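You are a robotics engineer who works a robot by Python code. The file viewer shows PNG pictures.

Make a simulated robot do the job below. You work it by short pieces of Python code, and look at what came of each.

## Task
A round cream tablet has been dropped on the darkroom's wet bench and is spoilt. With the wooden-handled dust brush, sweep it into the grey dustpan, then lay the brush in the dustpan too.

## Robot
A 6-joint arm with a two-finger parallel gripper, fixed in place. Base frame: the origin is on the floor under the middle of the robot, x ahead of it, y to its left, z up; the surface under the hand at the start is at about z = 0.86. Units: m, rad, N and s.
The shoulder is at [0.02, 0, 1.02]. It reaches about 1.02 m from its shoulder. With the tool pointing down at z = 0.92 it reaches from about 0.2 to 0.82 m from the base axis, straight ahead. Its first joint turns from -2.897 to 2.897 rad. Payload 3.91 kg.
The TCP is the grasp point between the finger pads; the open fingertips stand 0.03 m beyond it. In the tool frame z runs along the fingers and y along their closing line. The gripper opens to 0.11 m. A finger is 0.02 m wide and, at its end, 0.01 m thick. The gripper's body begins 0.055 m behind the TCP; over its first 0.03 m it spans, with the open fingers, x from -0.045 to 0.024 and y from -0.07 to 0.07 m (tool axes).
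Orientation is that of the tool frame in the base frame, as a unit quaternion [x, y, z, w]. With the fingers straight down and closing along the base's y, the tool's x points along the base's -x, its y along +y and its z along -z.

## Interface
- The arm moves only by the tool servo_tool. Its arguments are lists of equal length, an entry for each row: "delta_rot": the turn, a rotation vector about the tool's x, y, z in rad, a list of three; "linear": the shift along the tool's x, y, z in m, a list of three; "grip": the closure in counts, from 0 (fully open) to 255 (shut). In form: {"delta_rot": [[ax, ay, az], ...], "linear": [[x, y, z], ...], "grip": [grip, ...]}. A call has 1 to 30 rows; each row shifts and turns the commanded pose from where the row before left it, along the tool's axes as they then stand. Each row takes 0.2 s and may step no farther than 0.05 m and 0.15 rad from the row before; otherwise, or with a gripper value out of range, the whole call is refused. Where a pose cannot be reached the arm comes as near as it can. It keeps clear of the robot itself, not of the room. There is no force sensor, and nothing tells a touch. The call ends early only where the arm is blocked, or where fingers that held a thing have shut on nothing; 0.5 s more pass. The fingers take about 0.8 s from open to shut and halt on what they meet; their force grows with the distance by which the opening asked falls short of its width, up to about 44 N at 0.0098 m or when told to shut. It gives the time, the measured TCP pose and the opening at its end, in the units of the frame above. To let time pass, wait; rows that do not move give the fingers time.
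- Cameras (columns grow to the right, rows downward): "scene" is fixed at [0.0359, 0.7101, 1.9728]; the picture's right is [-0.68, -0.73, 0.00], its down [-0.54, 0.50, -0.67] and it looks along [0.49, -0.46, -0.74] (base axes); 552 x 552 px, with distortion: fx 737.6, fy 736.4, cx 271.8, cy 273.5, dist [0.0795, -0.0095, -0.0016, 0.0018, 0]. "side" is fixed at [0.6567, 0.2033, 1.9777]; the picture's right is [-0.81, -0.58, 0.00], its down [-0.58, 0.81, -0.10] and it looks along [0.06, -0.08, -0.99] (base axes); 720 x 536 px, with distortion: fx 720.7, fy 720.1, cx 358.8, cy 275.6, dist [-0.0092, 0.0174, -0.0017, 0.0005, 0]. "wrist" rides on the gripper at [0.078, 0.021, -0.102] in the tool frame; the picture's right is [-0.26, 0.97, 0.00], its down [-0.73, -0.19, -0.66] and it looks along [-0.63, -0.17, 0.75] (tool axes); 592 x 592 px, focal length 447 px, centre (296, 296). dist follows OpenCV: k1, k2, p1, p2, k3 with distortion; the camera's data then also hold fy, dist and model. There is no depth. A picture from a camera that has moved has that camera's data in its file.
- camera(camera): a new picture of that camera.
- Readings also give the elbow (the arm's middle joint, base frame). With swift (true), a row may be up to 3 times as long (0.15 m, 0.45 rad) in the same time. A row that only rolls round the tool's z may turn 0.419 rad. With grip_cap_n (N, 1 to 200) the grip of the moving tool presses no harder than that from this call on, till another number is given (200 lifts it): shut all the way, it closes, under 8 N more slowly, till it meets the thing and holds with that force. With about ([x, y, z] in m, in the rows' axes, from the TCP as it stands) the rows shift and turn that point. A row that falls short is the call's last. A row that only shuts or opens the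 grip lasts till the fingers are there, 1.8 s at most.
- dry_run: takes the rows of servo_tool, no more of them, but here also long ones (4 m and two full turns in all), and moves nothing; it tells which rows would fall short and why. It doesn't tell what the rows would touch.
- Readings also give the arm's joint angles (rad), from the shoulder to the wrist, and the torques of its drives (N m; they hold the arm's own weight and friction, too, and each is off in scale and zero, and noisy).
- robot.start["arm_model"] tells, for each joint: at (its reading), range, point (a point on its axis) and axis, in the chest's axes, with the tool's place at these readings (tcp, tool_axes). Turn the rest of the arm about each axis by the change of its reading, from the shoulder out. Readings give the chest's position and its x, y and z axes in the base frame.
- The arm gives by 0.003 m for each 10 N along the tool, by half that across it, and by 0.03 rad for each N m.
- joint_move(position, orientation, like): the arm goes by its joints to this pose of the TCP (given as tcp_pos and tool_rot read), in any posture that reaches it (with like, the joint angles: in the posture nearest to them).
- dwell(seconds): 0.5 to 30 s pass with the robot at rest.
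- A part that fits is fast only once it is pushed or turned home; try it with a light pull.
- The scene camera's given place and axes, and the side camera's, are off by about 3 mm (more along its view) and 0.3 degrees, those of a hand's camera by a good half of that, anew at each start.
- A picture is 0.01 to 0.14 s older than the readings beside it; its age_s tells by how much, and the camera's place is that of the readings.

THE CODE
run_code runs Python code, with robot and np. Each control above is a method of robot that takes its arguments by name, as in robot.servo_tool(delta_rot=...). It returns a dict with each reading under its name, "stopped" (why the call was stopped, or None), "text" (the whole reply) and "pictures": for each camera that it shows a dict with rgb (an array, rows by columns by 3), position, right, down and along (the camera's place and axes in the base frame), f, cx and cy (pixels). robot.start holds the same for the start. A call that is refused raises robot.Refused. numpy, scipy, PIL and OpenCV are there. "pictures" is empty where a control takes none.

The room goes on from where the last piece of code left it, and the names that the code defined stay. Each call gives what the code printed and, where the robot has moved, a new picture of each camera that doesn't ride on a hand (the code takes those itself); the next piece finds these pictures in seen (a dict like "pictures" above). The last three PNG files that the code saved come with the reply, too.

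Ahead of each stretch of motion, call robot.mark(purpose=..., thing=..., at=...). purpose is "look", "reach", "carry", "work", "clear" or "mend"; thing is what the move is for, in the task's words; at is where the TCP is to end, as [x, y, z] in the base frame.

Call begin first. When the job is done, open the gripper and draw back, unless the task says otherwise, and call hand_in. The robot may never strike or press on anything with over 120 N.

Request:
begin()

```text
The code runs in /workdir/runs/start0.
time: 0.0
tcp_pos: [0.4272, 0.2127, 1.0879]
tool_rot: [0.001, 1.0, 0.0, 0.0]
finger_gap: 0.1101
joint angles: [-0.483, 0.269, 0.0, 1.583, 0.0, 1.288, 0.483]
joint torques: [-0.14, -20.77, 0.64, -11.96, 0.11, 0.06, -0.08]
elbow: [0.0937, 0.0406, 1.4336]
chest position: [0.0001, 0.0, 1.0203]
chest axes: [[1.0, 0.0, 0.0], [0.0, 1.0, 0.0], [0.0, 0.0, 1.0]]
at 0 s; pictures: scene, side
```

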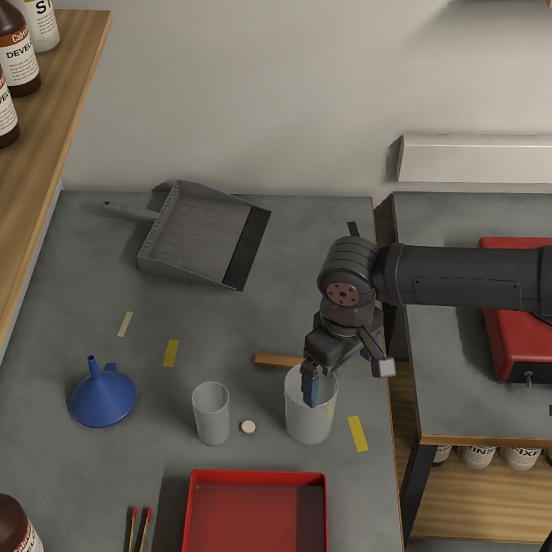

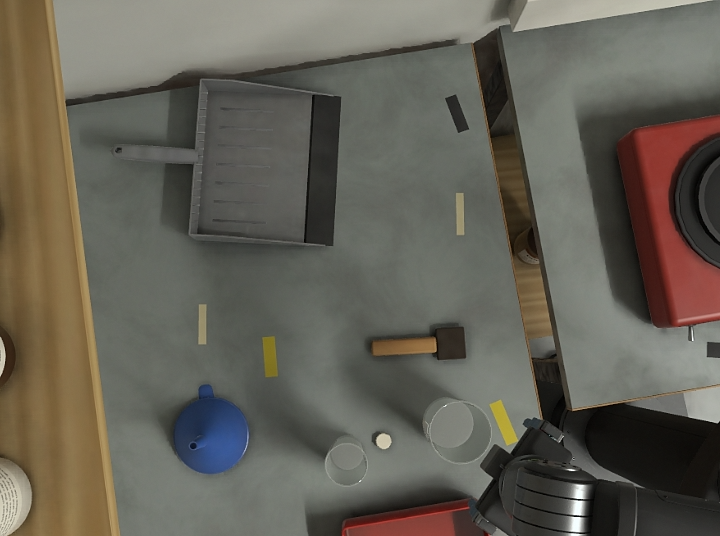

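```python
import cv2, json
from PIL import Image
print({k:(v if k not in('pictures',) else None) for k,v in robot.start.items()})
P=robot.start['pictures']
for k,v in P.items():
    print(k,{a:b for a,b in v.items() if a!='rgb'})
def crop(pic,x0,y0,x1,y1,s,name):
    im=pic['rgb'] if isinstance(pic,dict) else pic
    c=cv2.resize(np.ascontiguousarray(im[y0:y1,x0:x1]),None,fx=s,fy=s,interpolation=cv2.INTER_CUBIC)
    Image.fromarray(c).save(name)
crop(P['side'],300,290,540,510,4,'a.png')
crop(P['scene'],170,320,370,470,5,'b.png')
w=robot.camera(camera='wrist')
print(w['text'])
W0=w['pictures']['wrist']
print({a:b for a,b in W0.items() if a!='rgb'})
Image.fromarray(W0['rgb']).save('c.png')
```

```text
{'stopped': None, 'text': 'time: 0.0\ntcp_pos: [0.4272, 0.2127, 1.0879]\ntool_rot: [0.001, 1.0, 0.0, 0.0]\nfinger_gap: 0.1101\njoint angles: [-0.483, 0.269, 0.0, 1.583, 0.0, 1.288, 0.483]\njoint torques: [-0.14, -20.77, 0.64, -11.96, 0.11, 0.06, -0.08]\nelbow: [0.0937, 0.0406, 1.4336]\nchest position: [0.0001, 0.0, 1.0203]\nchest axes: [[1.0, 0.0, 0.0], [0.0, 1.0, 0.0], [0.0, 0.0, 1.0]]', 'time': 0.0, 'tcp_pos': [0.4272, 0.2127, 1.0879], 'tool_rot': [0.001, 1.0, 0.0, 0.0], 'finger_gap': 0.1101, 'joint angles': [-0.483, 0.269, 0.0, 1.583, 0.0, 1.288, 0.483], 'joint torques': [-0.14, -20.77, 0.64, -11.96, 0.11, 0.06, -0.08], 'elbow': [0.0937, 0.0406, 1.4336], 'chest position': [0.0001, 0.0, 1.0203], 'chest axes': [[1.0, 0.0, 0.0], [0.0, 1.0, 0.0], [0.0, 0.0, 1.0]], 'pictures': None, 'arm_model': {'at': [-0.48363, 0.26965, 0.0, 1.58284, -0.00017, 1.2884, 0.48363], 'range': [[-2.86234, 2.86234], [-1.46608, 2.05949], [0.0, 0.0], [0.03491, 2.6529], [-2.86234, 2.86234], [-2.00713, 2.00713], [-3.00197, 3.00197]], 'point': [[0.02, 0.0, -0.17], [0.02, 0.0, 0.0], [0.0497, 0.0156, 0.1214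], [0.0934, 0.0386, 0.4128], [0.1949, 0.0919, 0.3484], [0.4262, 0.2133, 0.2728], [0.4263, 0.2134, 0.2028]], 'axis': [[0.0, 0.0, -1.0], [-0.465, 0.8853, 0.0], [0.0, 0.0, 0.0], [-0.465, 0.8853, 0.0], [0.8504, 0.4466, -0.278], [-0.465, 0.8853, -0.0002], [0.0007, 0.0002, -1.0]], 'slides': [False, False, False, False, False, False, False], 'tcp': [0.4264, 0.2134, 0.0678], 'tool_axes': [[-1.0, 0.0, -0.0007], [0.0, 1.0, 0.0002], [0.0007, 0.0002, -1.0]]}}
scene {'position': array([0.0359, 0.7101, 1.9728]), 'right': array([-0.6828, -0.7306,  0.    ]), 'down': array([-0.5396,  0.5044, -0.6741]), 'along': array([ 0.4925, -0.4603, -0.7386]), 'f': 737.6, 'cx': 271.8, 'cy': 273.5, 'fy': 736.4, 'dist': array([ 0.0795, -0.0095, -0.0016,  0.0018,  0.    ]), 'model': 'radial', 'age_s': 0.027}
wrist {'position': array([0.3476, 0.2353, 1.1901]), 'right': array([2.574e-01, 9.663e-01, 3.000e-04]), 'down': array([ 0.7295, -0.1945,  0.6557]), 'along': array([ 0.6337, -0.1687, -0.755 ]), 'f': 447.1, 'cx': 296.0, 'cy': 296.0, 'age_s': 0.05}
side {'position': array([0.6567, 0.2033, 1.9777]), 'right': array([-0.8119, -0.5838,  0.    ]), 'down': array([-0.5807,  0.8076, -0.103 ]), 'along': array([ 0.0601, -0.0836, -0.9947]), 'f': 720.7, 'cx': 358.8, 'cy': 275.6, 'fy': 720.1, 'dist': array([-0.0092,  0.0174, -0.0017,  0.0005,  0.    ]), 'model': 'radial', 'age_s': 0.029}
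taken
{'position': array([0.3476, 0.2353, 1.1901]), 'right': array([2.574e-01, 9.663e-01, 3.000e-04]), 'down': array([ 0.7295, -0.1945,  0.6557]), 'along': array([ 0.6337, -0.1687, -0.755 ]), 'f': 447.1, 'cx': 296.0, 'cy': 296.0, 'age_s': 0.05}
at 0 s; pictures: a.png, b.png, c.png
```

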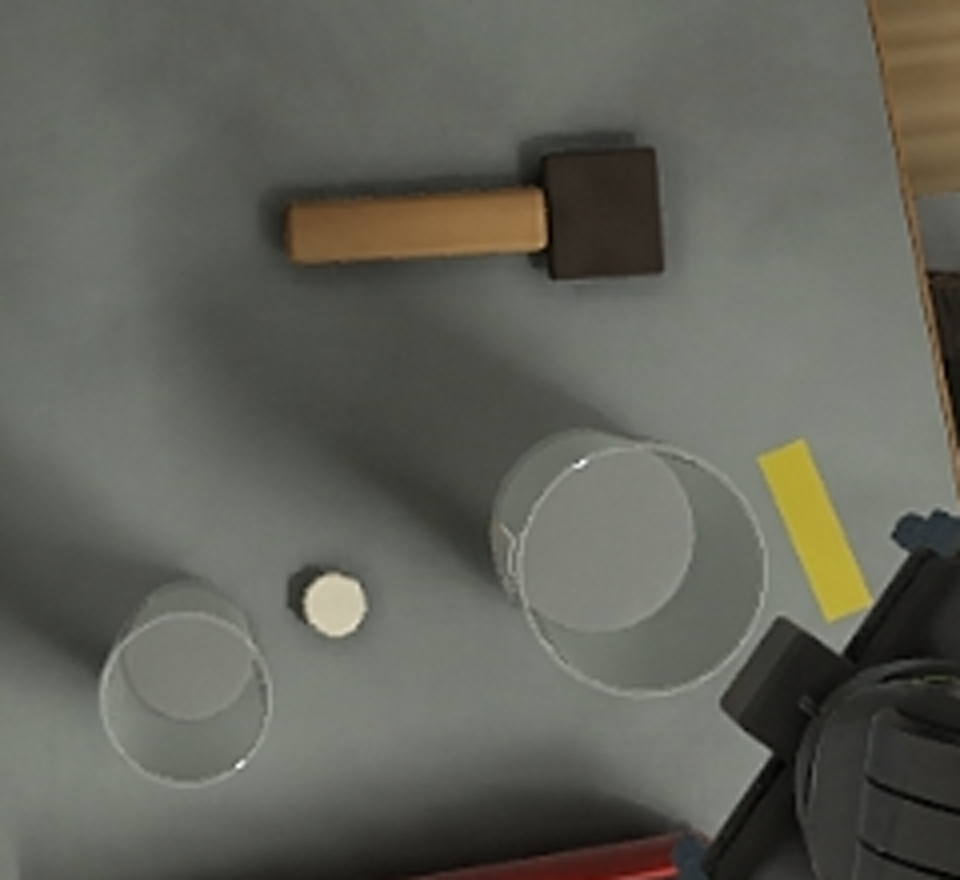

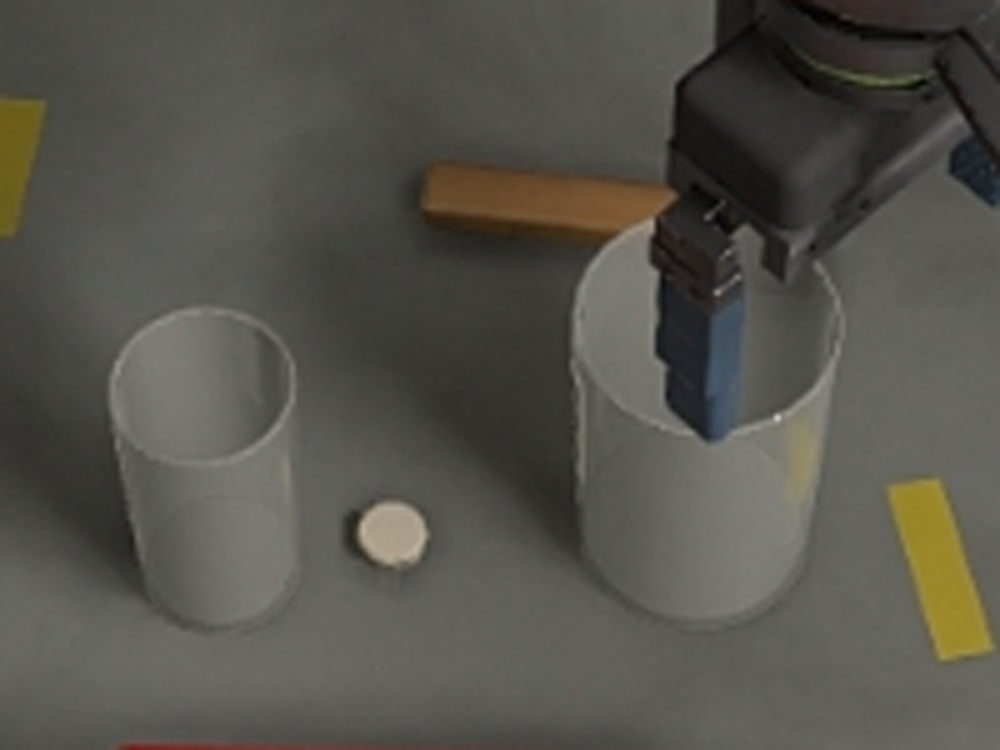

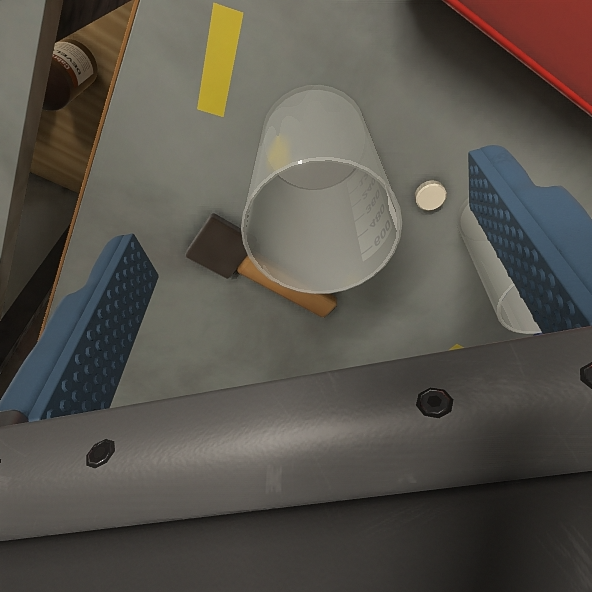

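```python
def Kd(p):
    K=np.array([[p['f'],0,p['cx']],[0,p.get('fy',p['f']),p['cy']],[0,0,1.]])
    return K,np.array(p.get('dist',np.zeros(5)),float)
def Rc(p): return np.array([p['right'],p['down'],p['along']],float)
def ray(p,uv):
    K,d=Kd(p)
    n=cv2.undistortPoints(np.array([[uv]],float),K,d)[0,0]
    v=Rc(p).T@np.array([n[0],n[1],1.]); return np.array(p['position'],float),v/np.linalg.norm(v)
def onz(p,uv,z):
    o,v=ray(p,uv); return o+v*(z-o[2])/v[2]
def proj(p,X):
    X=np.atleast_2d(np.array(X,float)); K,d=Kd(p)
    c=(X-p['position'])@Rc(p).T
    return cv2.projectPoints(c,np.zeros(3),np.zeros(3),K,d)[0][:,0]
def tri(*obs):
    A=np.zeros((3,3));b=np.zeros(3);rs=[]
    for p,uv in obs:
        o,v=ray(p,uv);M=np.eye(3)-np.outer(v,v);A+=M;b+=M@o;rs.append((o,M))
    X=np.linalg.solve(A,b)
    return X,[float(np.linalg.norm(M@(X-o))) for o,M in rs]
def un(x0,y0,s):
    return lambda u,v:((u+.5)/s-.5+x0,(v+.5)/s-.5+y0)
np.set_printoptions(precision=4,suppress=True)
S0=P['side'];C0=P['scene']
crop(S0,100,60,360,260,4,'a.png')
crop(C0,90,165,290,305,5,'b.png')
crop(W0,170,70,470,340,3.5,'c.png')
```

```text
at 0 s; pictures: a.png, b.png, c.png
```

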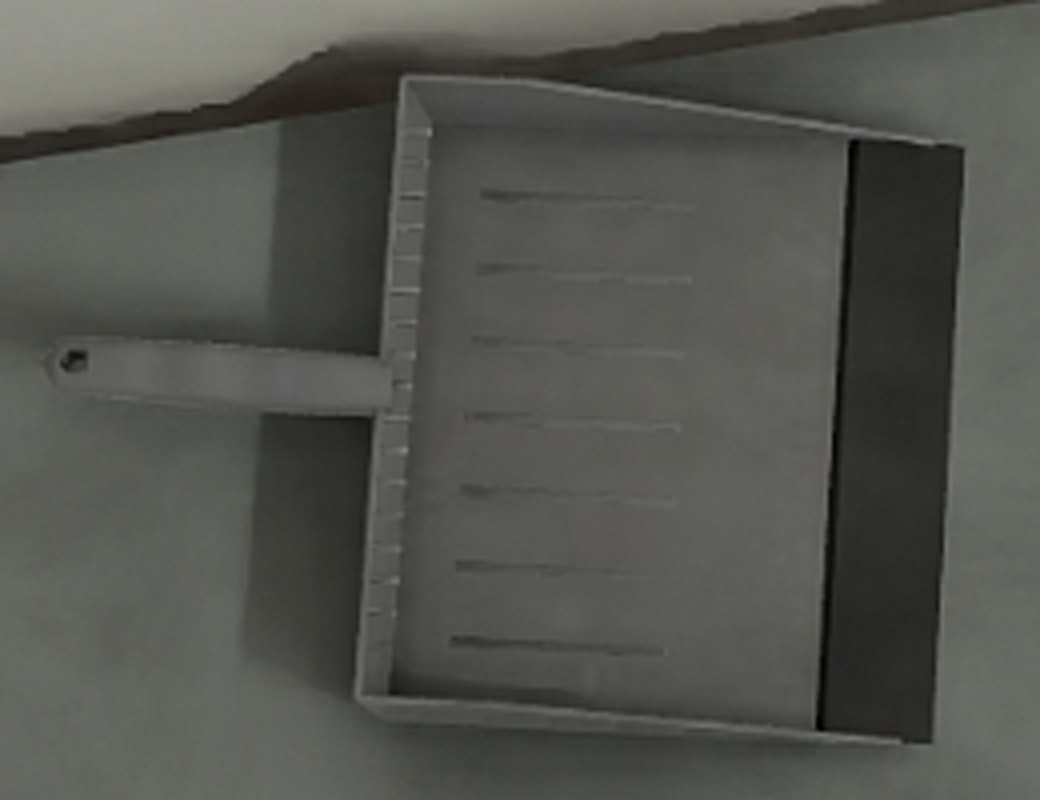

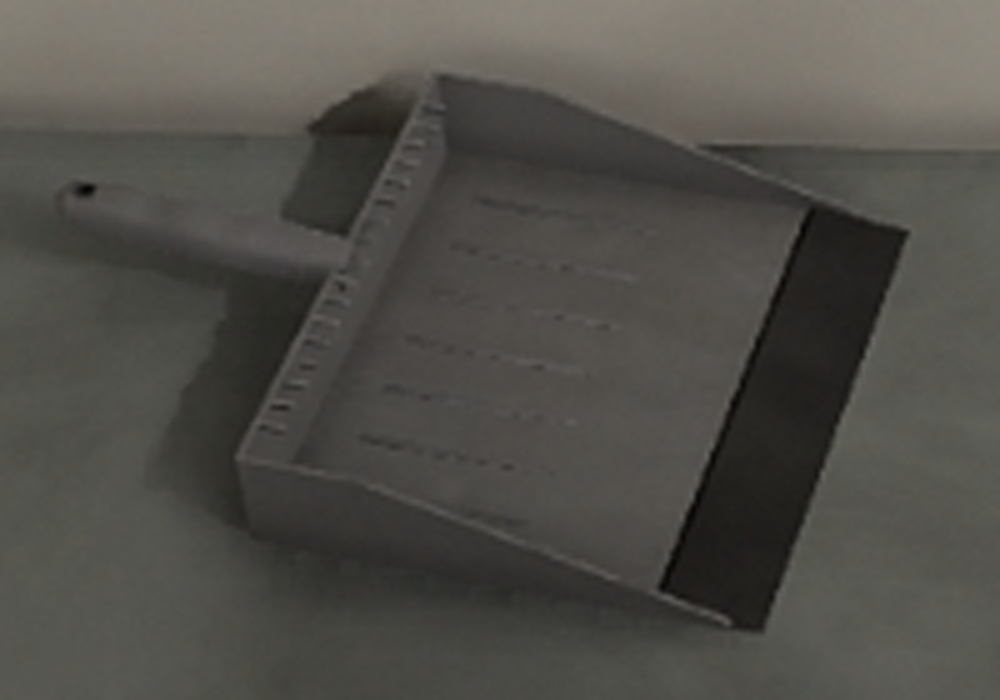

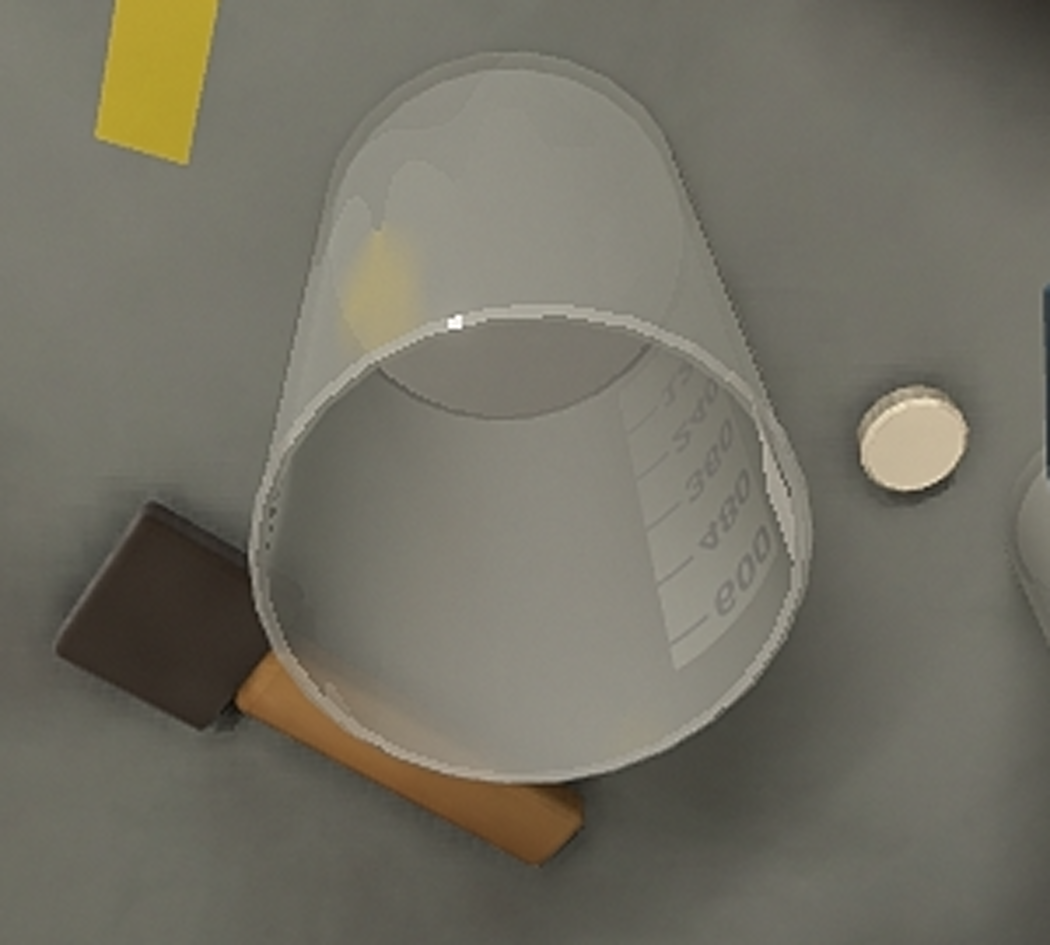

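```python
s1=un(300,290,4);c1=un(170,320,5);s2=un(100,60,4);c2=un(90,165,5);w1=un(170,70,3.5)
def T(n,*o):
    X,e=tri(*o);print(n,X,np.round(e,4));return X
T('tablet',(S0,s1(335,604)),(C0,c1(392,532)),(W0,w1(914,444)))
T('tablet sw',(S0,s1(335,604)),(W0,w1(914,444)))
T('tablet sc',(S0,s1(335,604)),(C0,c1(392,532)))
T('tape1',(S0,s1(758,457)),(C0,c1(888,486)),(W0,w1(188,164)))
T('tape2',(S0,s1(803,438)),(C0,c1(938,478)),(W0,w1(96,137)))
T('tape3',(S0,s1(828,623)),(C0,c1(940,661)),(W0,(243,12)))
T('tape4',(S0,s1(873,604)),(C0,c1(993,652)),(W0,(213.5,3)))
T('lip far',(S0,s2(965,147)),(C0,c2(909,232)))
T('lip near',(S0,s2(932,743)),(C0,c2(764,632)))
T('lipin far',(S0,s2(850,141)),(C0,c2(808,208)))
T('lipin near',(S0,s2(816,730)),(C0,c2(659,588)))
T('back top far',(S0,s2(403,77)),(C0,c2(435,73)))
T('back top near',(S0,s2(357,697)),(C0,c2(238,458)))
T('back floor far',(S0,s2(432,126)),(C0,c2(449,150)))
T('pan hole',(S0,s2(73,360)),(C0,c2(85,189)))
T('handle end far top',(S0,s1(290,206)),(C0,c1(431,165)),(W0,w1(540,866)))
T('handle end near top',(S0,s1(292,260)),(C0,c1(425,200)),(W0,w1(582,822)))
T('head far out',(S0,s1(655,148)),(W0,w1(56,650)))
T('head near out',(S0,s1(664,272)),(W0,w1(146,510)))
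T('head far in',(S0,s1(546,154)),(W0,w1(203,729)))
T('handle far in',(S0,s1(543,188)),(W0,w1(238,706)))
T('big rim',(S0,s1(643,569)),(C0,c1(709,322)),(W0,w1(530,545)))
T('small rim',(S0,s1(187,699)),(C0,c1(203,386)))
T('small bottom',(S0,s1(187,652)),(C0,c1(222,560)))
T('big bottom',(S0,s1(597,535)),(C0,c1(696,527)),(W0,w1(510,243)))
```

```text
tablet [0.545  0.2929 0.8667] [0.0017 0.0021 0.002 ]
tablet sw [0.5462 0.294  0.8644] [0.0012 0.0012]
tablet sc [0.5455 0.2916 0.8649] [0.0015 0.0015]
tape1 [0.445  0.1528 0.8585] [0.0014 0.0027 0.0018]
tape2 [0.4353 0.1368 0.8578] [0.0011 0.002  0.0012]
tape3 [0.3875 0.1888 0.8584] [0.0015 0.0022 0.0013]
tape4 [0.3779 0.1728 0.8581] [0.0012 0.0019 0.0009]
lip far [ 0.9148 -0.1084  0.8618] [0.0012 0.0012]
lip near [0.7842 0.0934 0.8603] [0.0016 0.0016]
lipin far [ 0.9519 -0.0821  0.8678] [0.0012 0.0012]
lipin near [0.8217 0.1164 0.8737] [0.0022 0.0022]
back top far [1.0955 0.0084 0.9086] [0.0008 0.0008]
back top near [0.9651 0.2106 0.9066] [0.0009 0.0009]
back floor far [1.0905 0.01   0.8678] [0.0012 0.0012]
pan hole [1.1251 0.1707 0.9202] [0.001 0.001]
handle end far top [0.6473 0.1814 0.8721] [0.0014 0.0018 0.0024]
handle end near top [0.6345 0.1964 0.8741] [0.0011 0.0026 0.0025]
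head far out [0.5472 0.0805 0.8671] [0.0004 0.0004]
head near out [0.5168 0.117  0.8641] [0.0001 0.0001]
head far in [0.5801 0.1074 0.8681] [0.0008 0.0008]
handle far in [0.5738 0.1192 0.87  ] [0.0012 0.0012]
big rim [0.4785 0.2126 0.9817] [0.0013 0.0026 0.0026]
small rim [0.5785 0.3393 0.9684] [0.0012 0.0012]
small bottom [0.58   0.3393 0.8592] [0.0019 0.0019]
big bottom [0.4782 0.2135 0.8601] [0.0016 0.0026 0.0022]
at 0 s; pictures: none, as the robot has not moved
```

```python
from scipy.spatial.transform import Rotation as Rot, Slerp
from scipy.optimize import least_squares
AM=robot.start['arm_model'];CH=np.array(robot.start['chest position'])
q_at=np.array(AM['at']);RNG=np.array(AM['range'])
def fk(q,allp=False):
    R=np.eye(3);t=np.zeros(3);pts=[]
    for i in range(7):
        a=np.array(AM['axis'][i]);p=np.array(AM['point'][i]);pts.append(R@p+t+CH)
        if np.linalg.norm(a)<.5: continue
        Ri=Rot.from_rotvec(a/np.linalg.norm(a)*(q[i]-q_at[i])).as_matrix()
        t=t+R@(p-Ri@p);R=R@Ri
    pos=R@np.array(AM['tcp'])+t+CH;Rt=R@np.array(AM['tool_axes']).T
    return (pos,Rt,pts) if allp else (pos,Rt)
IDX=[0,1,3,4,5,6]
def ik(p,R,q0):
    def f(x):
        q=np.zeros(7);q[IDX]=x;pp,RR=fk(q)
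        return np.r_[pp-p,0.3*Rot.from_matrix(RR@R.T).as_rotvec()]
    r=least_squares(f,np.array(q0)[IDX]);q=np.zeros(7);q[IDX]=r.x
    return q,np.linalg.norm(r.fun)
Z=np.array([0,0,1.]);D=np.deg2rad
def fdir(az): return np.array([np.cos(D(az)),np.sin(D(az)),0])
def Rtool(az,lam):
    f=fdir(az);l=D(lam)
    z=np.sin(l)*f-np.cos(l)*Z;x=-np.cos(l)*f-np.sin(l)*Z
    return np.c_[x,np.cross(z,x),z]
def pose(r): return np.array(r['tcp_pos']),Rot.from_quat(r['tool_rot']).as_matrix()
def rows(p0,R0,poses,grips):
    dr=[];li=[]
    for p,R in poses:
        li.append((R0.T@(p-p0)).tolist());dr.append(Rot.from_matrix(R0.T@R).as_rotvec().tolist());p0,R0=p,R
    if np.isscalar(grips): grips=[grips]*len(dr)
    return dict(delta_rot=dr,linear=li,grip=[int(round(g)) for g in grips])
a=onz(S0,s1(289,233),0.872);b=onz(S0,s1(546,218),0.872);c=onz(S0,s1(660,210),0.868)
print(a,b,c,np.degrees(np.arctan2(*(a-c)[[1,0]])),np.linalg.norm(a-b),np.linalg.norm(a-c))
for th in (25,30,35,40,45):
    R=Rtool(39,-th);g=a-0.018*fdir(39);g[2]=0.869
    p=g-0.022*R[:,2];q,e=ik(p,R,q_at);print('grasp',th,p,q,round(e,4))
th=35
for nm,tip,az,ph in [('start',[.52,.305,.861],-42,78),('mid',[.70,.10,.861],-55,88),('lip',[.82,.03,.861],33,90),('end',[.935,.105,.868],33,90),('lay',[.98,.018,.872],144,0)]:
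    f=fdir(az);g=np.array(tip)+0.122*(np.cos(D(ph))*f+np.sin(D(ph))*Z);R=Rtool(az,ph-th);p=g-0.022*R[:,2]
    q,e=ik(p,R,q_at);print(nm,p,q,round(e,4))
T('tray corner L',(S0,(344,520)),(C0,(192,470)))
T('tray corner R',(S0,(470,499.5)),(C0,(325,474)))
crop(C0,290,220,420,420,5,'a.png');crop(S0,450,390,640,536,5,'b.png')
```

```text
[0.6425 0.1889 0.872 ] [0.5661 0.127  0.872 ] [0.532  0.0987 0.868 ] 39.238619451446496 0.09833877714319914 0.14267579829731283
grasp 25 [0.6357 0.1834 0.8889] [-0.3353  1.0891  0.      0.8354 -0.1439  1.6299 -0.3238] 0.0
grasp 30 [0.637  0.1845 0.8881] [-0.3433  1.1446  0.      0.7499 -0.1688  1.7435 -0.3242] 0.0
grasp 35 [0.6383 0.1855 0.887 ] [-0.3507  1.2034  0.      0.6603 -0.1951  1.8577 -0.3295] 0.0
grasp 40 [0.6395 0.1865 0.8859] [-0.3573  1.2659  0.      0.5656 -0.2239  1.973  -0.3403] 0.0
grasp 45 [0.6406 0.1874 0.8846] [-0.3632  1.3331  0.      0.4636 -0.2572  2.0902 -0.3582] 0.0
start [0.5277 0.2981 0.9964] [-0.7701  0.6521  0.      1.4423 -0.8397  1.1532  1.9031] 0.0
mid [0.6924 0.1109 0.9962] [-0.4007  0.8185  0.      1.2274 -1.0396  1.1335  1.8546] 0.0
lip [0.8049 0.0202 0.9956] [ 0.1101  0.8679  0.      1.1544  1.1383  0.6085 -1.4974] 0.0
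end [0.9199 0.0952 1.0026] [-0.005   1.1471  0.      0.6012  0.7853  0.6767 -1.0151] 0.0
lay [0.8711 0.0971 0.89  ] [-0.2164  1.2609  0.      0.5364 -0.5418  0.9824 -2.0741] 0.0
tray corner L [0.5309 0.4182 0.8959] [0.0017 0.0017]
tray corner R [0.3902 0.278  0.8947] [0.01 0.01]
at 0 s; pictures: a.png, b.png
```

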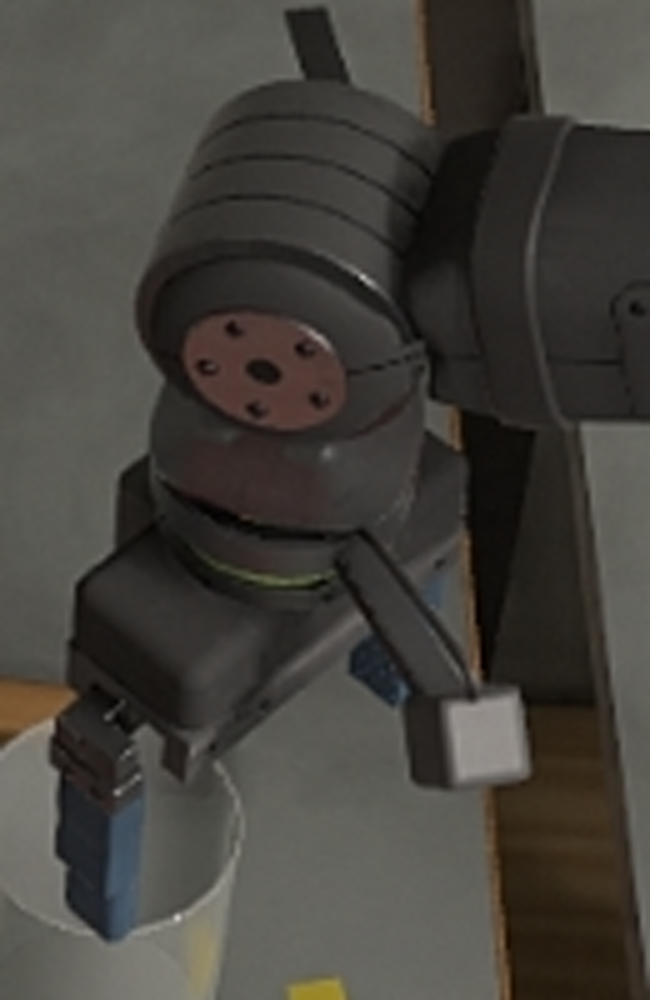

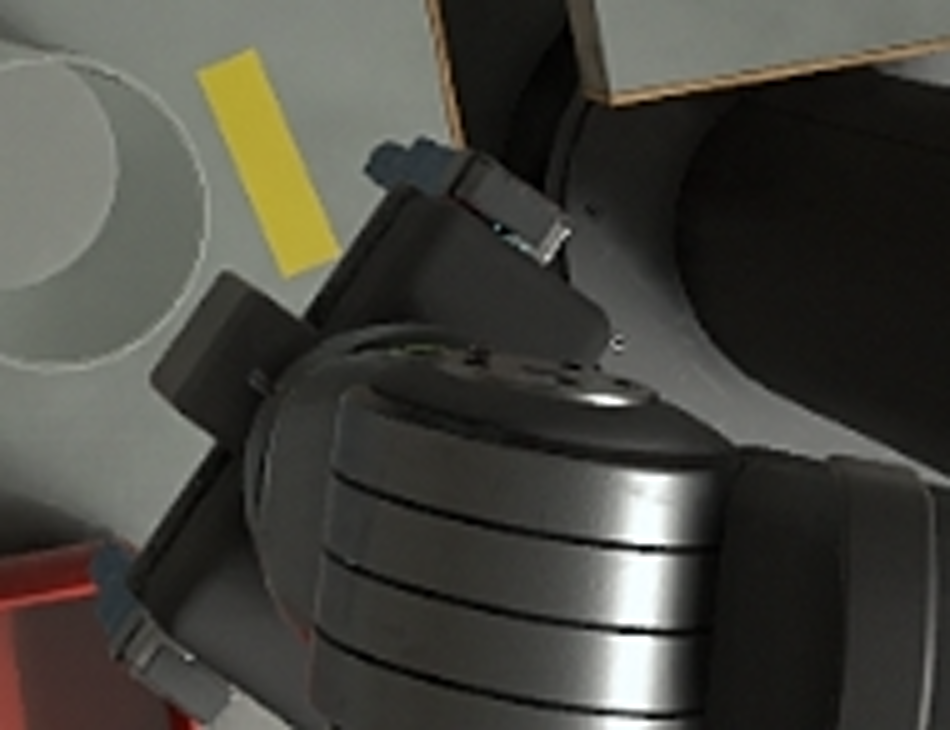

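```python
def boxpts(lo,hi,st=0.006):
    ax=[np.linspace(l,h,max(2,int(np.ceil((h-l)/st))+1)) for l,h in zip(lo,hi)]
    return np.array(np.meshgrid(*ax)).reshape(3,-1).T
def handpts(gap):
    h=gap/2
    return dict(fing=np.vstack([boxpts([-.01,h,-.01],[.01,h+.011,.03]),boxpts([-.01,-h-.011,-.01],[.01,-h,.03]),boxpts([-.012,h,-.055],[.012,h+.018,-.01]),boxpts([-.012,-h-.018,-.055],[.012,-h,-.01])]),
      body=np.vstack([boxpts([-.045,-.07,-.085],[.024,.07,-.055]),boxpts([-.06,-.075,-.25],[.05,.075,-.085],.01)]),
      cam=boxpts([.058,0,-.135],[.108,.045,-.085]))
BEAK={'big':([.478,.213],.046,.983),'small':([.579,.339],.031,.970),'funnel':([.765,.435],.06,.98)}
print(onz(S0,(211,436),.865))
def dcyl(X,c,r,h):
    dr=np.linalg.norm(X[:,:2]-c,axis=1)-r;dz=X[:,2]-h
    return np.where((dr<0)&(dz<0),np.maximum(dr,dz),np.hypot(np.maximum(dr,0),np.maximum(dz,0))).min()
def clear(poses,gaps,extra=None):
    out={}
    if np.isscalar(gaps): gaps=[gaps]*len(poses)
    for i,((p,R),g) in enumerate(zip(poses,gaps)):
        H=handpts(g)
        if extra: H.update(extra)
        for n,X in H.items():
            X=X@R.T+p
            for b,(c,r,h) in BEAK.items():
                out[n,b]=min(out.get((n,b),(9,0)),(round(float(dcyl(X,c,r,h)),4),i))
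            out[n,'z']=min(out.get((n,'z'),(9,0)),(round(float(X[:,2].min()),4),i))
    return out
def ease(t): return t*t*(3-2*t)
def bez(Pn,t):
    Pn=[np.array(x,float) for x in Pn]
    while len(Pn)>1: Pn=[a*(1-t)+b*t for a,b in zip(Pn[:-1],Pn[1:])]
    return Pn[0]
def steps(r): return max(np.linalg.norm(r['linear'],axis=1)),max(np.linalg.norm(r['delta_rot'],axis=1))
p0,R0=pose(robot.start)
camR=R0.T@Rc(W0).T;camp=R0.T@(W0['position']-p0)
def wcam(p,R):
    M=R@camR;return dict(position=p+R@camp,right=M[:,0],down=M[:,1],along=M[:,2],f=447.1,cx=296.,cy=296.)
TH=35;AZ=39.2
Rg=Rtool(AZ,-TH);pg=np.array([0.6383,0.1855,0.891])
ppre=pg-0.03*fdir(AZ)+0.085*Z
print(proj(wcam(ppre,Rg),[a,b,c,[0.5472,0.0805,0.8671],[0.5168,0.117,0.8641]]))
N=12;sl=Slerp([0,1],Rot.from_matrix([R0,Rg]))
ps=[(bez([p0,[.57,.165,1.085],ppre],ease(t)),sl(ease(t)).as_matrix()) for t in np.arange(1,N+1)/N]
gr=np.linspace(0,116,N+1)[1:]
print(clear(ps,0.11))
r1=rows(p0,R0,ps,gr);print(steps(r1));print(robot.dry_run(**r1)['text'])
```

```text
[0.763  0.4402 0.865 ]
[[336.1582 329.2131]
 [297.8242 142.5874]
 [280.0825  57.4315]
 [236.8272  71.5388]
 [326.2015  46.9641]]
{('fing', 'big'): (0.0193, 8), ('fing', 'small'): (0.0724, 11), ('fing', 'funnel'): (0.1909, 11), ('fing', 'z'): (0.9457, 11), ('body', 'big'): (0.0772, 11), ('body', 'small'): (0.0617, 11), ('body', 'funnel'): (0.1264, 11), ('body', 'z'): (0.9952, 11), ('cam', 'big'): (0.1153, 11), ('cam', 'small'): (0.152, 11), ('cam', 'funnel'): (0.2481, 11), ('cam', 'z'): (1.0789, 11)}
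(np.float64(0.02849501934101055), np.float64(0.11276732619141656))
every row is in reach
at 0 s; pictures: scene, side
```

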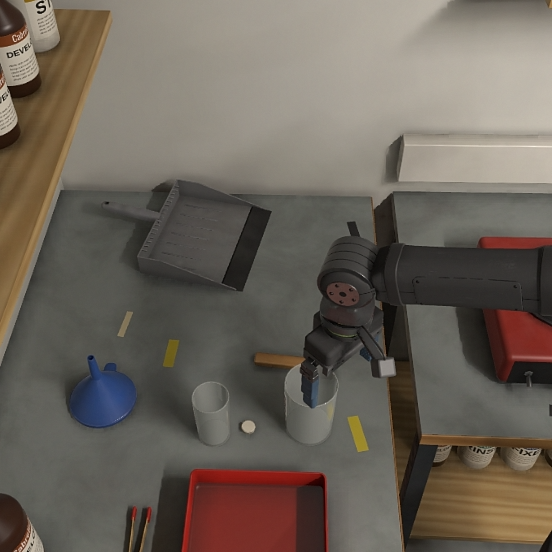

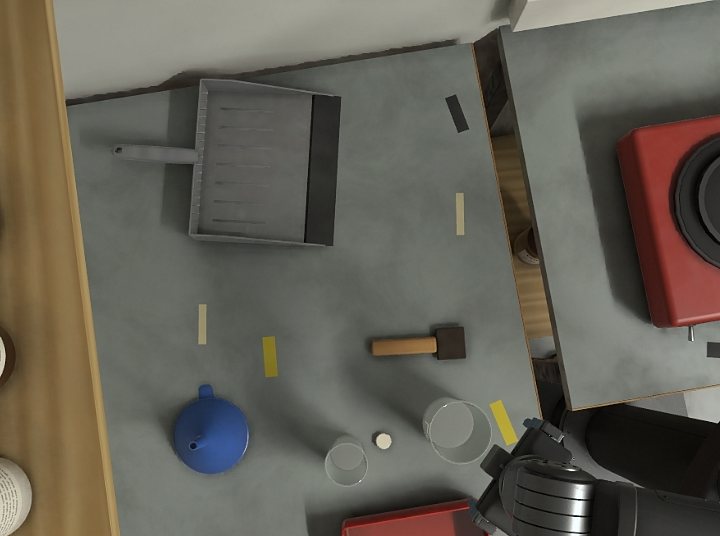

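```python
ps=[(bez([p0,[.595,.162,1.095],ppre],ease(t)),sl(ease(t)).as_matrix()) for t in np.arange(1,N+1)/N]
cl=clear(ps,0.11*(1-gr/255)+0.01);print(cl['fing','big'])
def go(ps,grips,**kw):
    global cmd,last
    r=rows(cmd[0],cmd[1],ps,grips)
    last=robot.servo_tool(**r,**kw);cmd=ps[-1]
    p,R=pose(last);print(last['text']);print('stopped',last['stopped'],'err',p-cmd[0],Rot.from_matrix(R@cmd[1].T).as_rotvec())
    return last
cmd=(p0,R0)
robot.mark(purpose='reach',thing='wooden-handled dust brush',at=pg.tolist())
go(ps,gr)
L1=last
W1=robot.camera(camera='wrist')['pictures']['wrist']
crop(W1,0,0,592,592,2,'a.png')
```

```text
(0.0337, 7)
time: 2.9
tcp_pos: [0.6141, 0.1675, 0.9745]
tool_rot: [-0.322, 0.897, -0.103, -0.283]
finger_gap: 0.0599
joint angles: [-0.34, 1.026, 0.0, 0.773, -0.213, 1.918, -0.361]
joint torques: [0.87, -44.18, 0.5, -11.63, -0.14, 0.42, 0.08]
elbow: [0.3455, 0.1177, 1.2636]
joints allow a turn about the tool's z of: [3.316, -2.618]
chest position: [0.0001, 0.0, 1.0203]
chest axes: [[1.0, 0.0, 0.0], [0.0, 1.0, 0.0], [0.0, 0.0, 1.0]]
stopped None err [-0.001   0.001  -0.0015] [-0.0028 -0.0006  0.0059]
at 3 s; pictures: scene, side, a.png
```

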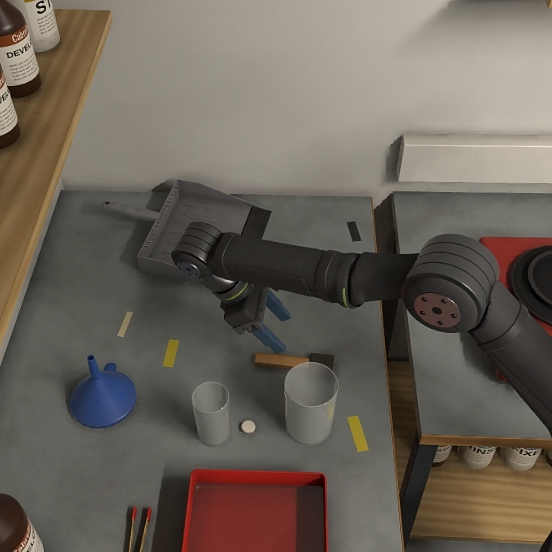

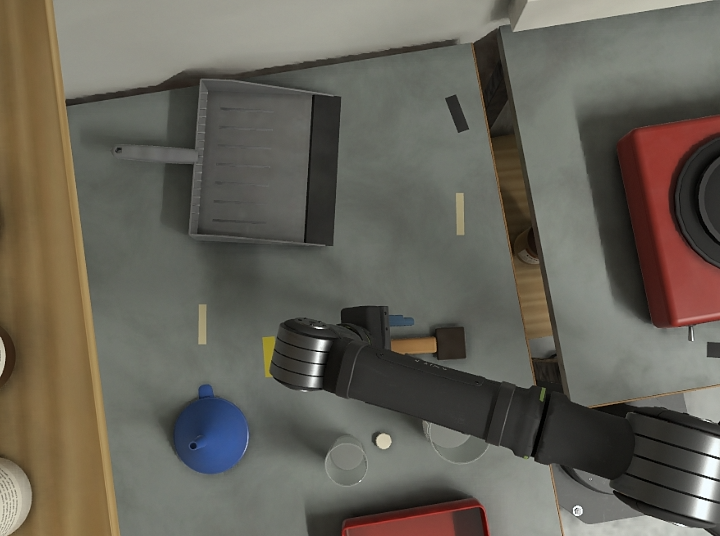

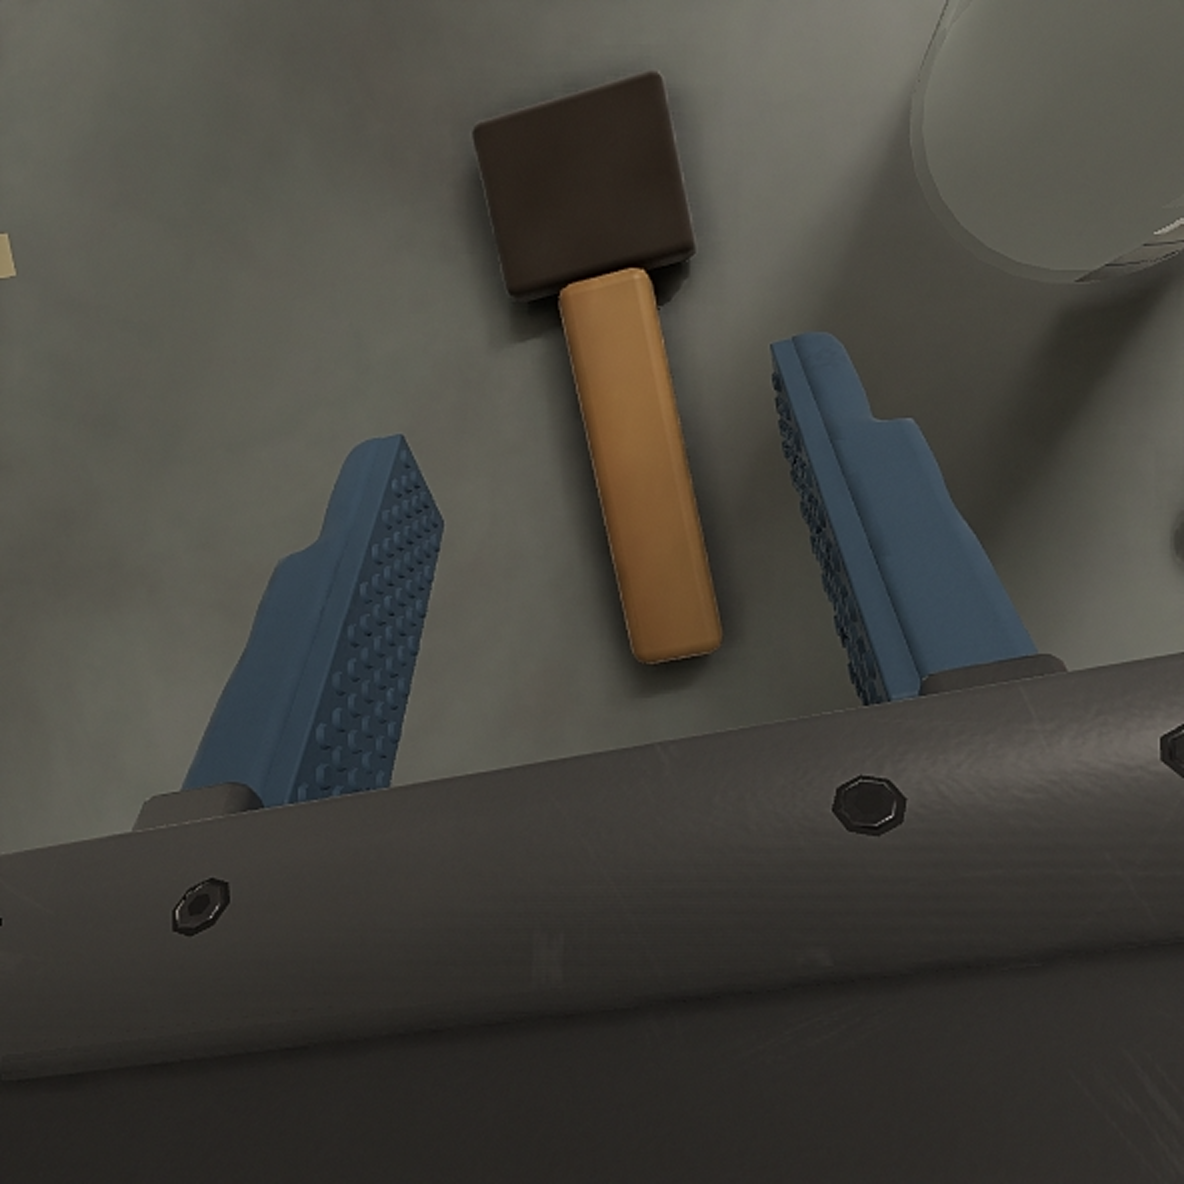

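```python
S1=seen['side'];C1=seen['scene']
def cropg(pic,x0,y0,x1,y1,s,name,gam=0.6,pts=None):
    im=(255*(pic['rgb']/255.)**gam).astype(np.uint8)
    c=cv2.resize(np.ascontiguousarray(im[y0:y1,x0:x1]),None,fx=s,fy=s,interpolation=cv2.INTER_CUBIC)
    if pts is not None:
        for u,v in pts: cv2.circle(c,(int(round((u-x0+.5)*s-.5)),int(round((v-y0+.5)*s-.5))),2,(255,0,0),-1)
    if name: Image.fromarray(c).save(name)
    return c
cropg(W1,190,20,410,350,4,'a.png')
cropg(C1,245,335,345,385,12,'b.png')
cropg(W0,175,200,350,325,7,'c.png')
```

```text
at 3 s; pictures: a.png, b.png, c.png
```

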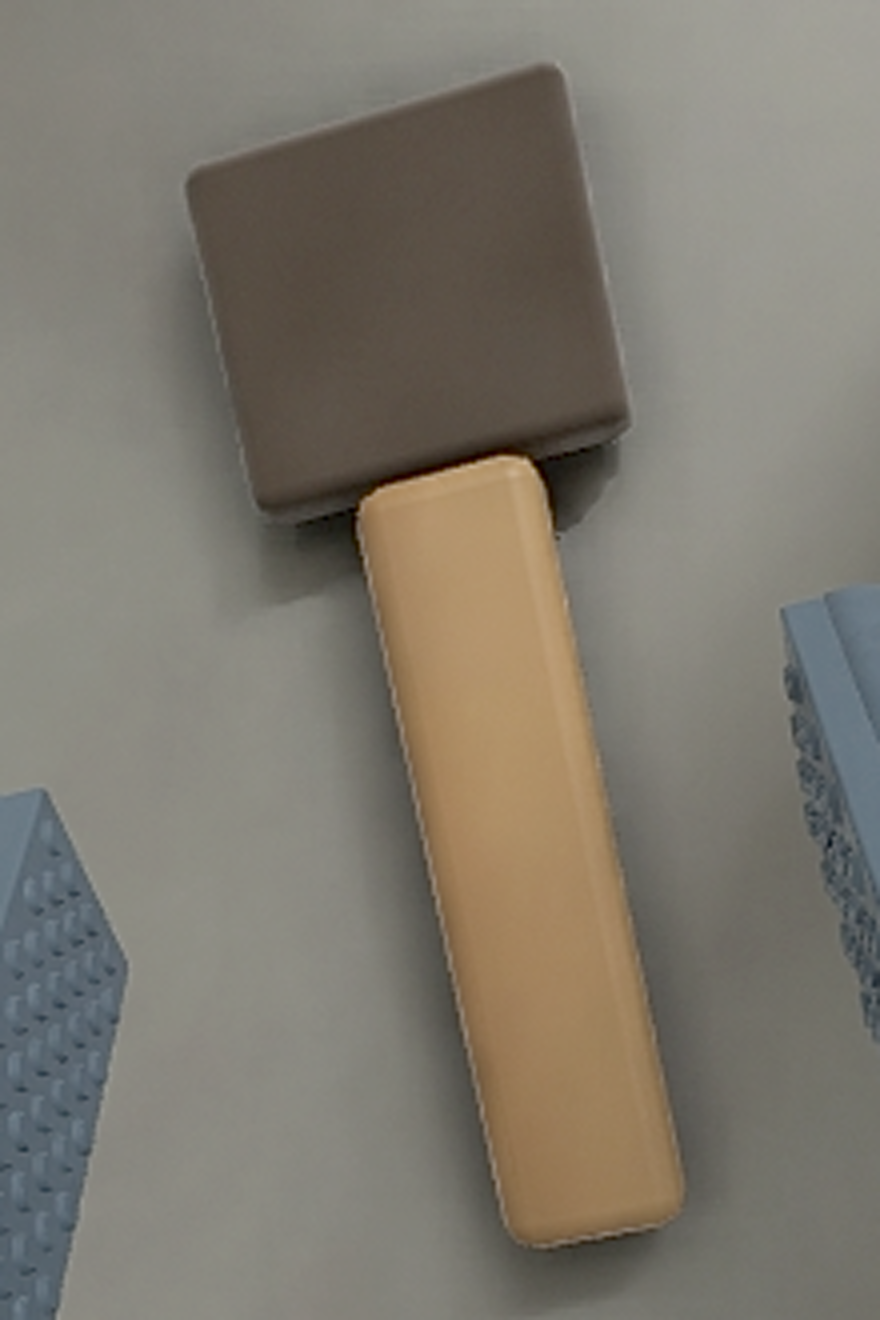

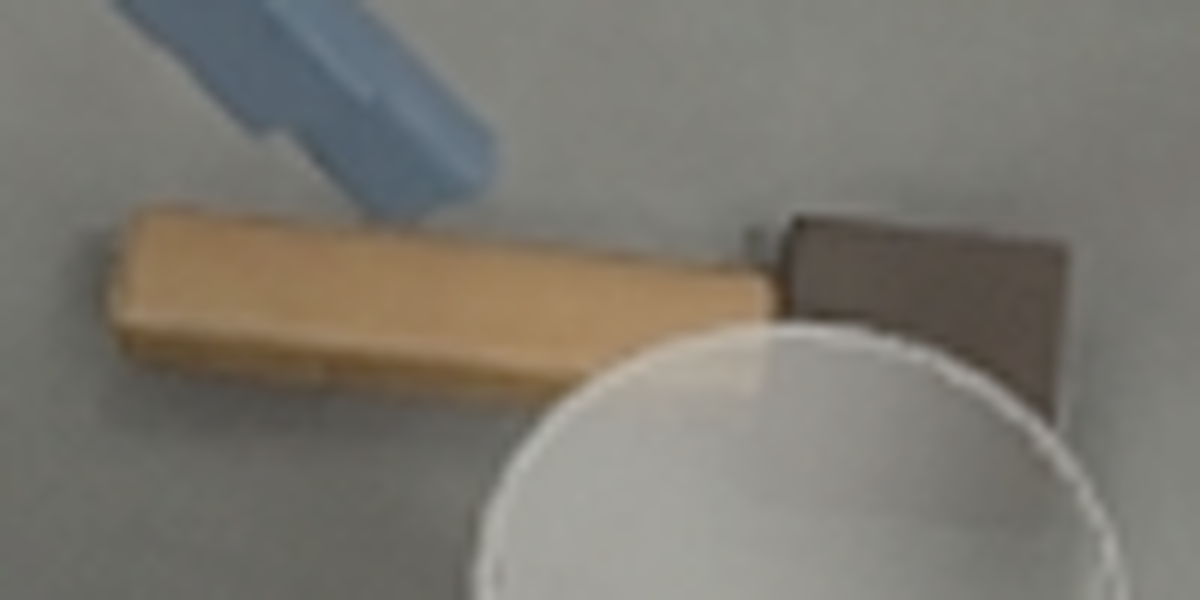

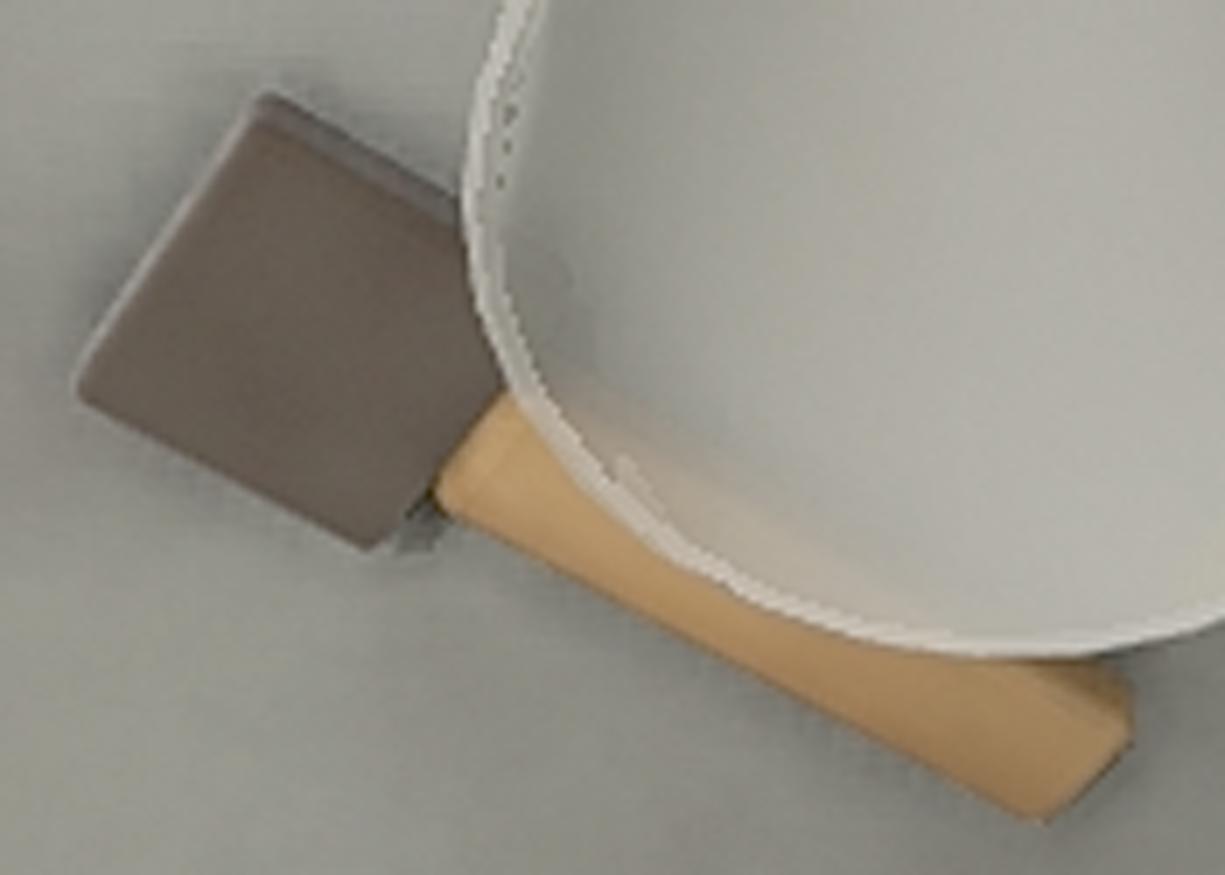

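```python
from scipy.ndimage import map_coordinates
def edge(pic,A,B,w=2.5,trim=.2,n=None,retpts=False):
    A=np.array(A,float);B=np.array(B,float);d=B-A;L=np.linalg.norm(d);d/=L;nn=np.array([-d[1],d[0]])
    im=pic['rgb'].astype(float);ss=np.linspace(-w,w,41);out=[]
    for t in np.linspace(trim,1-trim,n or max(4,int(L*.8))):
        Q=A+t*L*d+ss[:,None]*nn
        pr=np.array([map_coordinates(im[...,k],[Q[:,1],Q[:,0]],order=1,mode='nearest') for k in range(3)]).T
        a_=pr[:4].mean(0);b_=pr[-4:].mean(0);al=np.clip((pr-a_)@(b_-a_)/((b_-a_)@(b_-a_)),0,1)
        out.append(A+t*L*d+(w-2*w*al.mean())*nn)
    out=np.array(out)
    if retpts: return out
    m=out.mean(0)
    if L>14: d=np.linalg.svd(out-m)[2][0]
    return m,d
def isect(l1,l2):
    t=np.linalg.solve(np.c_[l1[1],-l2[1]],l2[0]-l1[0]);return l1[0]+t[0]*l1[1]
def quad(pic,Q,w=2.5,it=3):
    Q=np.array(Q,float)
    for _ in range(it):
        ls=[edge(pic,Q[i],Q[(i+1)%4],w) for i in range(4)]
        Q=np.array([isect(ls[i-1],ls[i]) for i in range(4)])
    return Q
tapesS={'y1':[(489.3,404),(500.5,399.3),(518,440.7),(506.7,445.3)],'y2':[(262.5,337),(274,336),(277,375.5),(265,376.5)],
 'b1':[(199,304),(206,304),(206,344),(198.5,344)],'b2':[(455.5,192.5),(463,192.5),(464,234.5),(456.5,234.5)],'k':[(445,97),(455.5,94),(468.5,128.5),(458,132.5)]}
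OBS=[];tiles=[]
def tile(pic,Q):
    m=Q.mean(0);h=int(max(np.ptp(Q,axis=0))/2+6);x0=max(0,int(m[0]-h));y0=max(0,int(m[1]-h))
    return cv2.resize(cropg(pic,x0,y0,x0+2*h,y0+2*h,300/(2*h),None,1,Q),(300,300))
for n,Q in tapesS.items():
    Qs=quad(S0,Q);X=np.array([onz(S0,u,.858) for u in Qs]);tiles.append(tile(S0,Qs))
    Qc=quad(C1,proj(C1,X)+[-1.7,0]);tiles.append(tile(C1,Qc))
    for i in range(4): OBS+=[(n+str(i),'side',S0,Qs[i],.3),(n+str(i),'scene',C1,Qc[i],.3)]
    print(n,(Qc-proj(C1,X)).mean(0),np.linalg.norm(X-np.roll(X,1,0),axis=1))
    if n=='y1':
        Qw=quad(W0,proj(W0,X));tiles.append(tile(W0,Qw));print(Qw-proj(W0,X))
        for i in range(4): OBS.append((n+str(i),'wrist',W0,Qw[i],.3))
    if n=='b2': print(proj(W1,X))
tiles.append(cropg(W1,0,110,30,140,10,None,1))
Image.fromarray(np.vstack([np.hstack(tiles[i*4:i*4+4]) for i in range(3)])).save('a.png')
p1,R1=pose(L1)
ft=lambda g:np.array([[sx*.01,sy*g/2,.03] for sx in(1,-1) for sy in(-1,1)])
print(proj(W1,ft(.0599)@R1.T+p1));print(proj(W0,ft(.1101)@R0.T+p0))
cropg(W1,160,140,440,280,4,'b.png',.7,proj(W1,ft(.0599)@R1.T+p1))
cropg(W0,90,120,520,300,3,'c.png',.7,proj(W0,ft(.1101)@R0.T+p0))
```

```text
y1 [ 1.8293 -0.4622] [0.0676 0.019  0.0678 0.019 ]
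[[ 0.1503 -1.7195]
 [-0.2718 -1.6874]
 [-0.7286 -2.5132]
 [-0.1832 -3.0897]]
y2 [ 1.1218 -0.2343] [0.0615 0.0186 0.0616 0.0192]
b1 [ 1.06   -0.1595] [0.062  0.0115 0.062  0.0122]
b2 [-1.8004 -0.4654] [0.0673 0.0126 0.0673 0.0115]
[[-82.9124 161.443 ]
 [-87.566  140.7801]
 [  7.5324 120.0149]
 [ 11.5701 139.7724]]
k [ 1.2243 -1.0331] [0.0615 0.0188 0.0599 0.0189]
[[205.1093 216.7212]
 [379.0066 174.5309]
 [225.9193 262.0133]
 [387.0522 226.1488]]
[[133.1431 236.4838]
 [455.0717 159.9564]
 [158.7853 279.4104]
 [456.8393 214.5356]]
at 3 s; pictures: a.png, b.png, c.png
```

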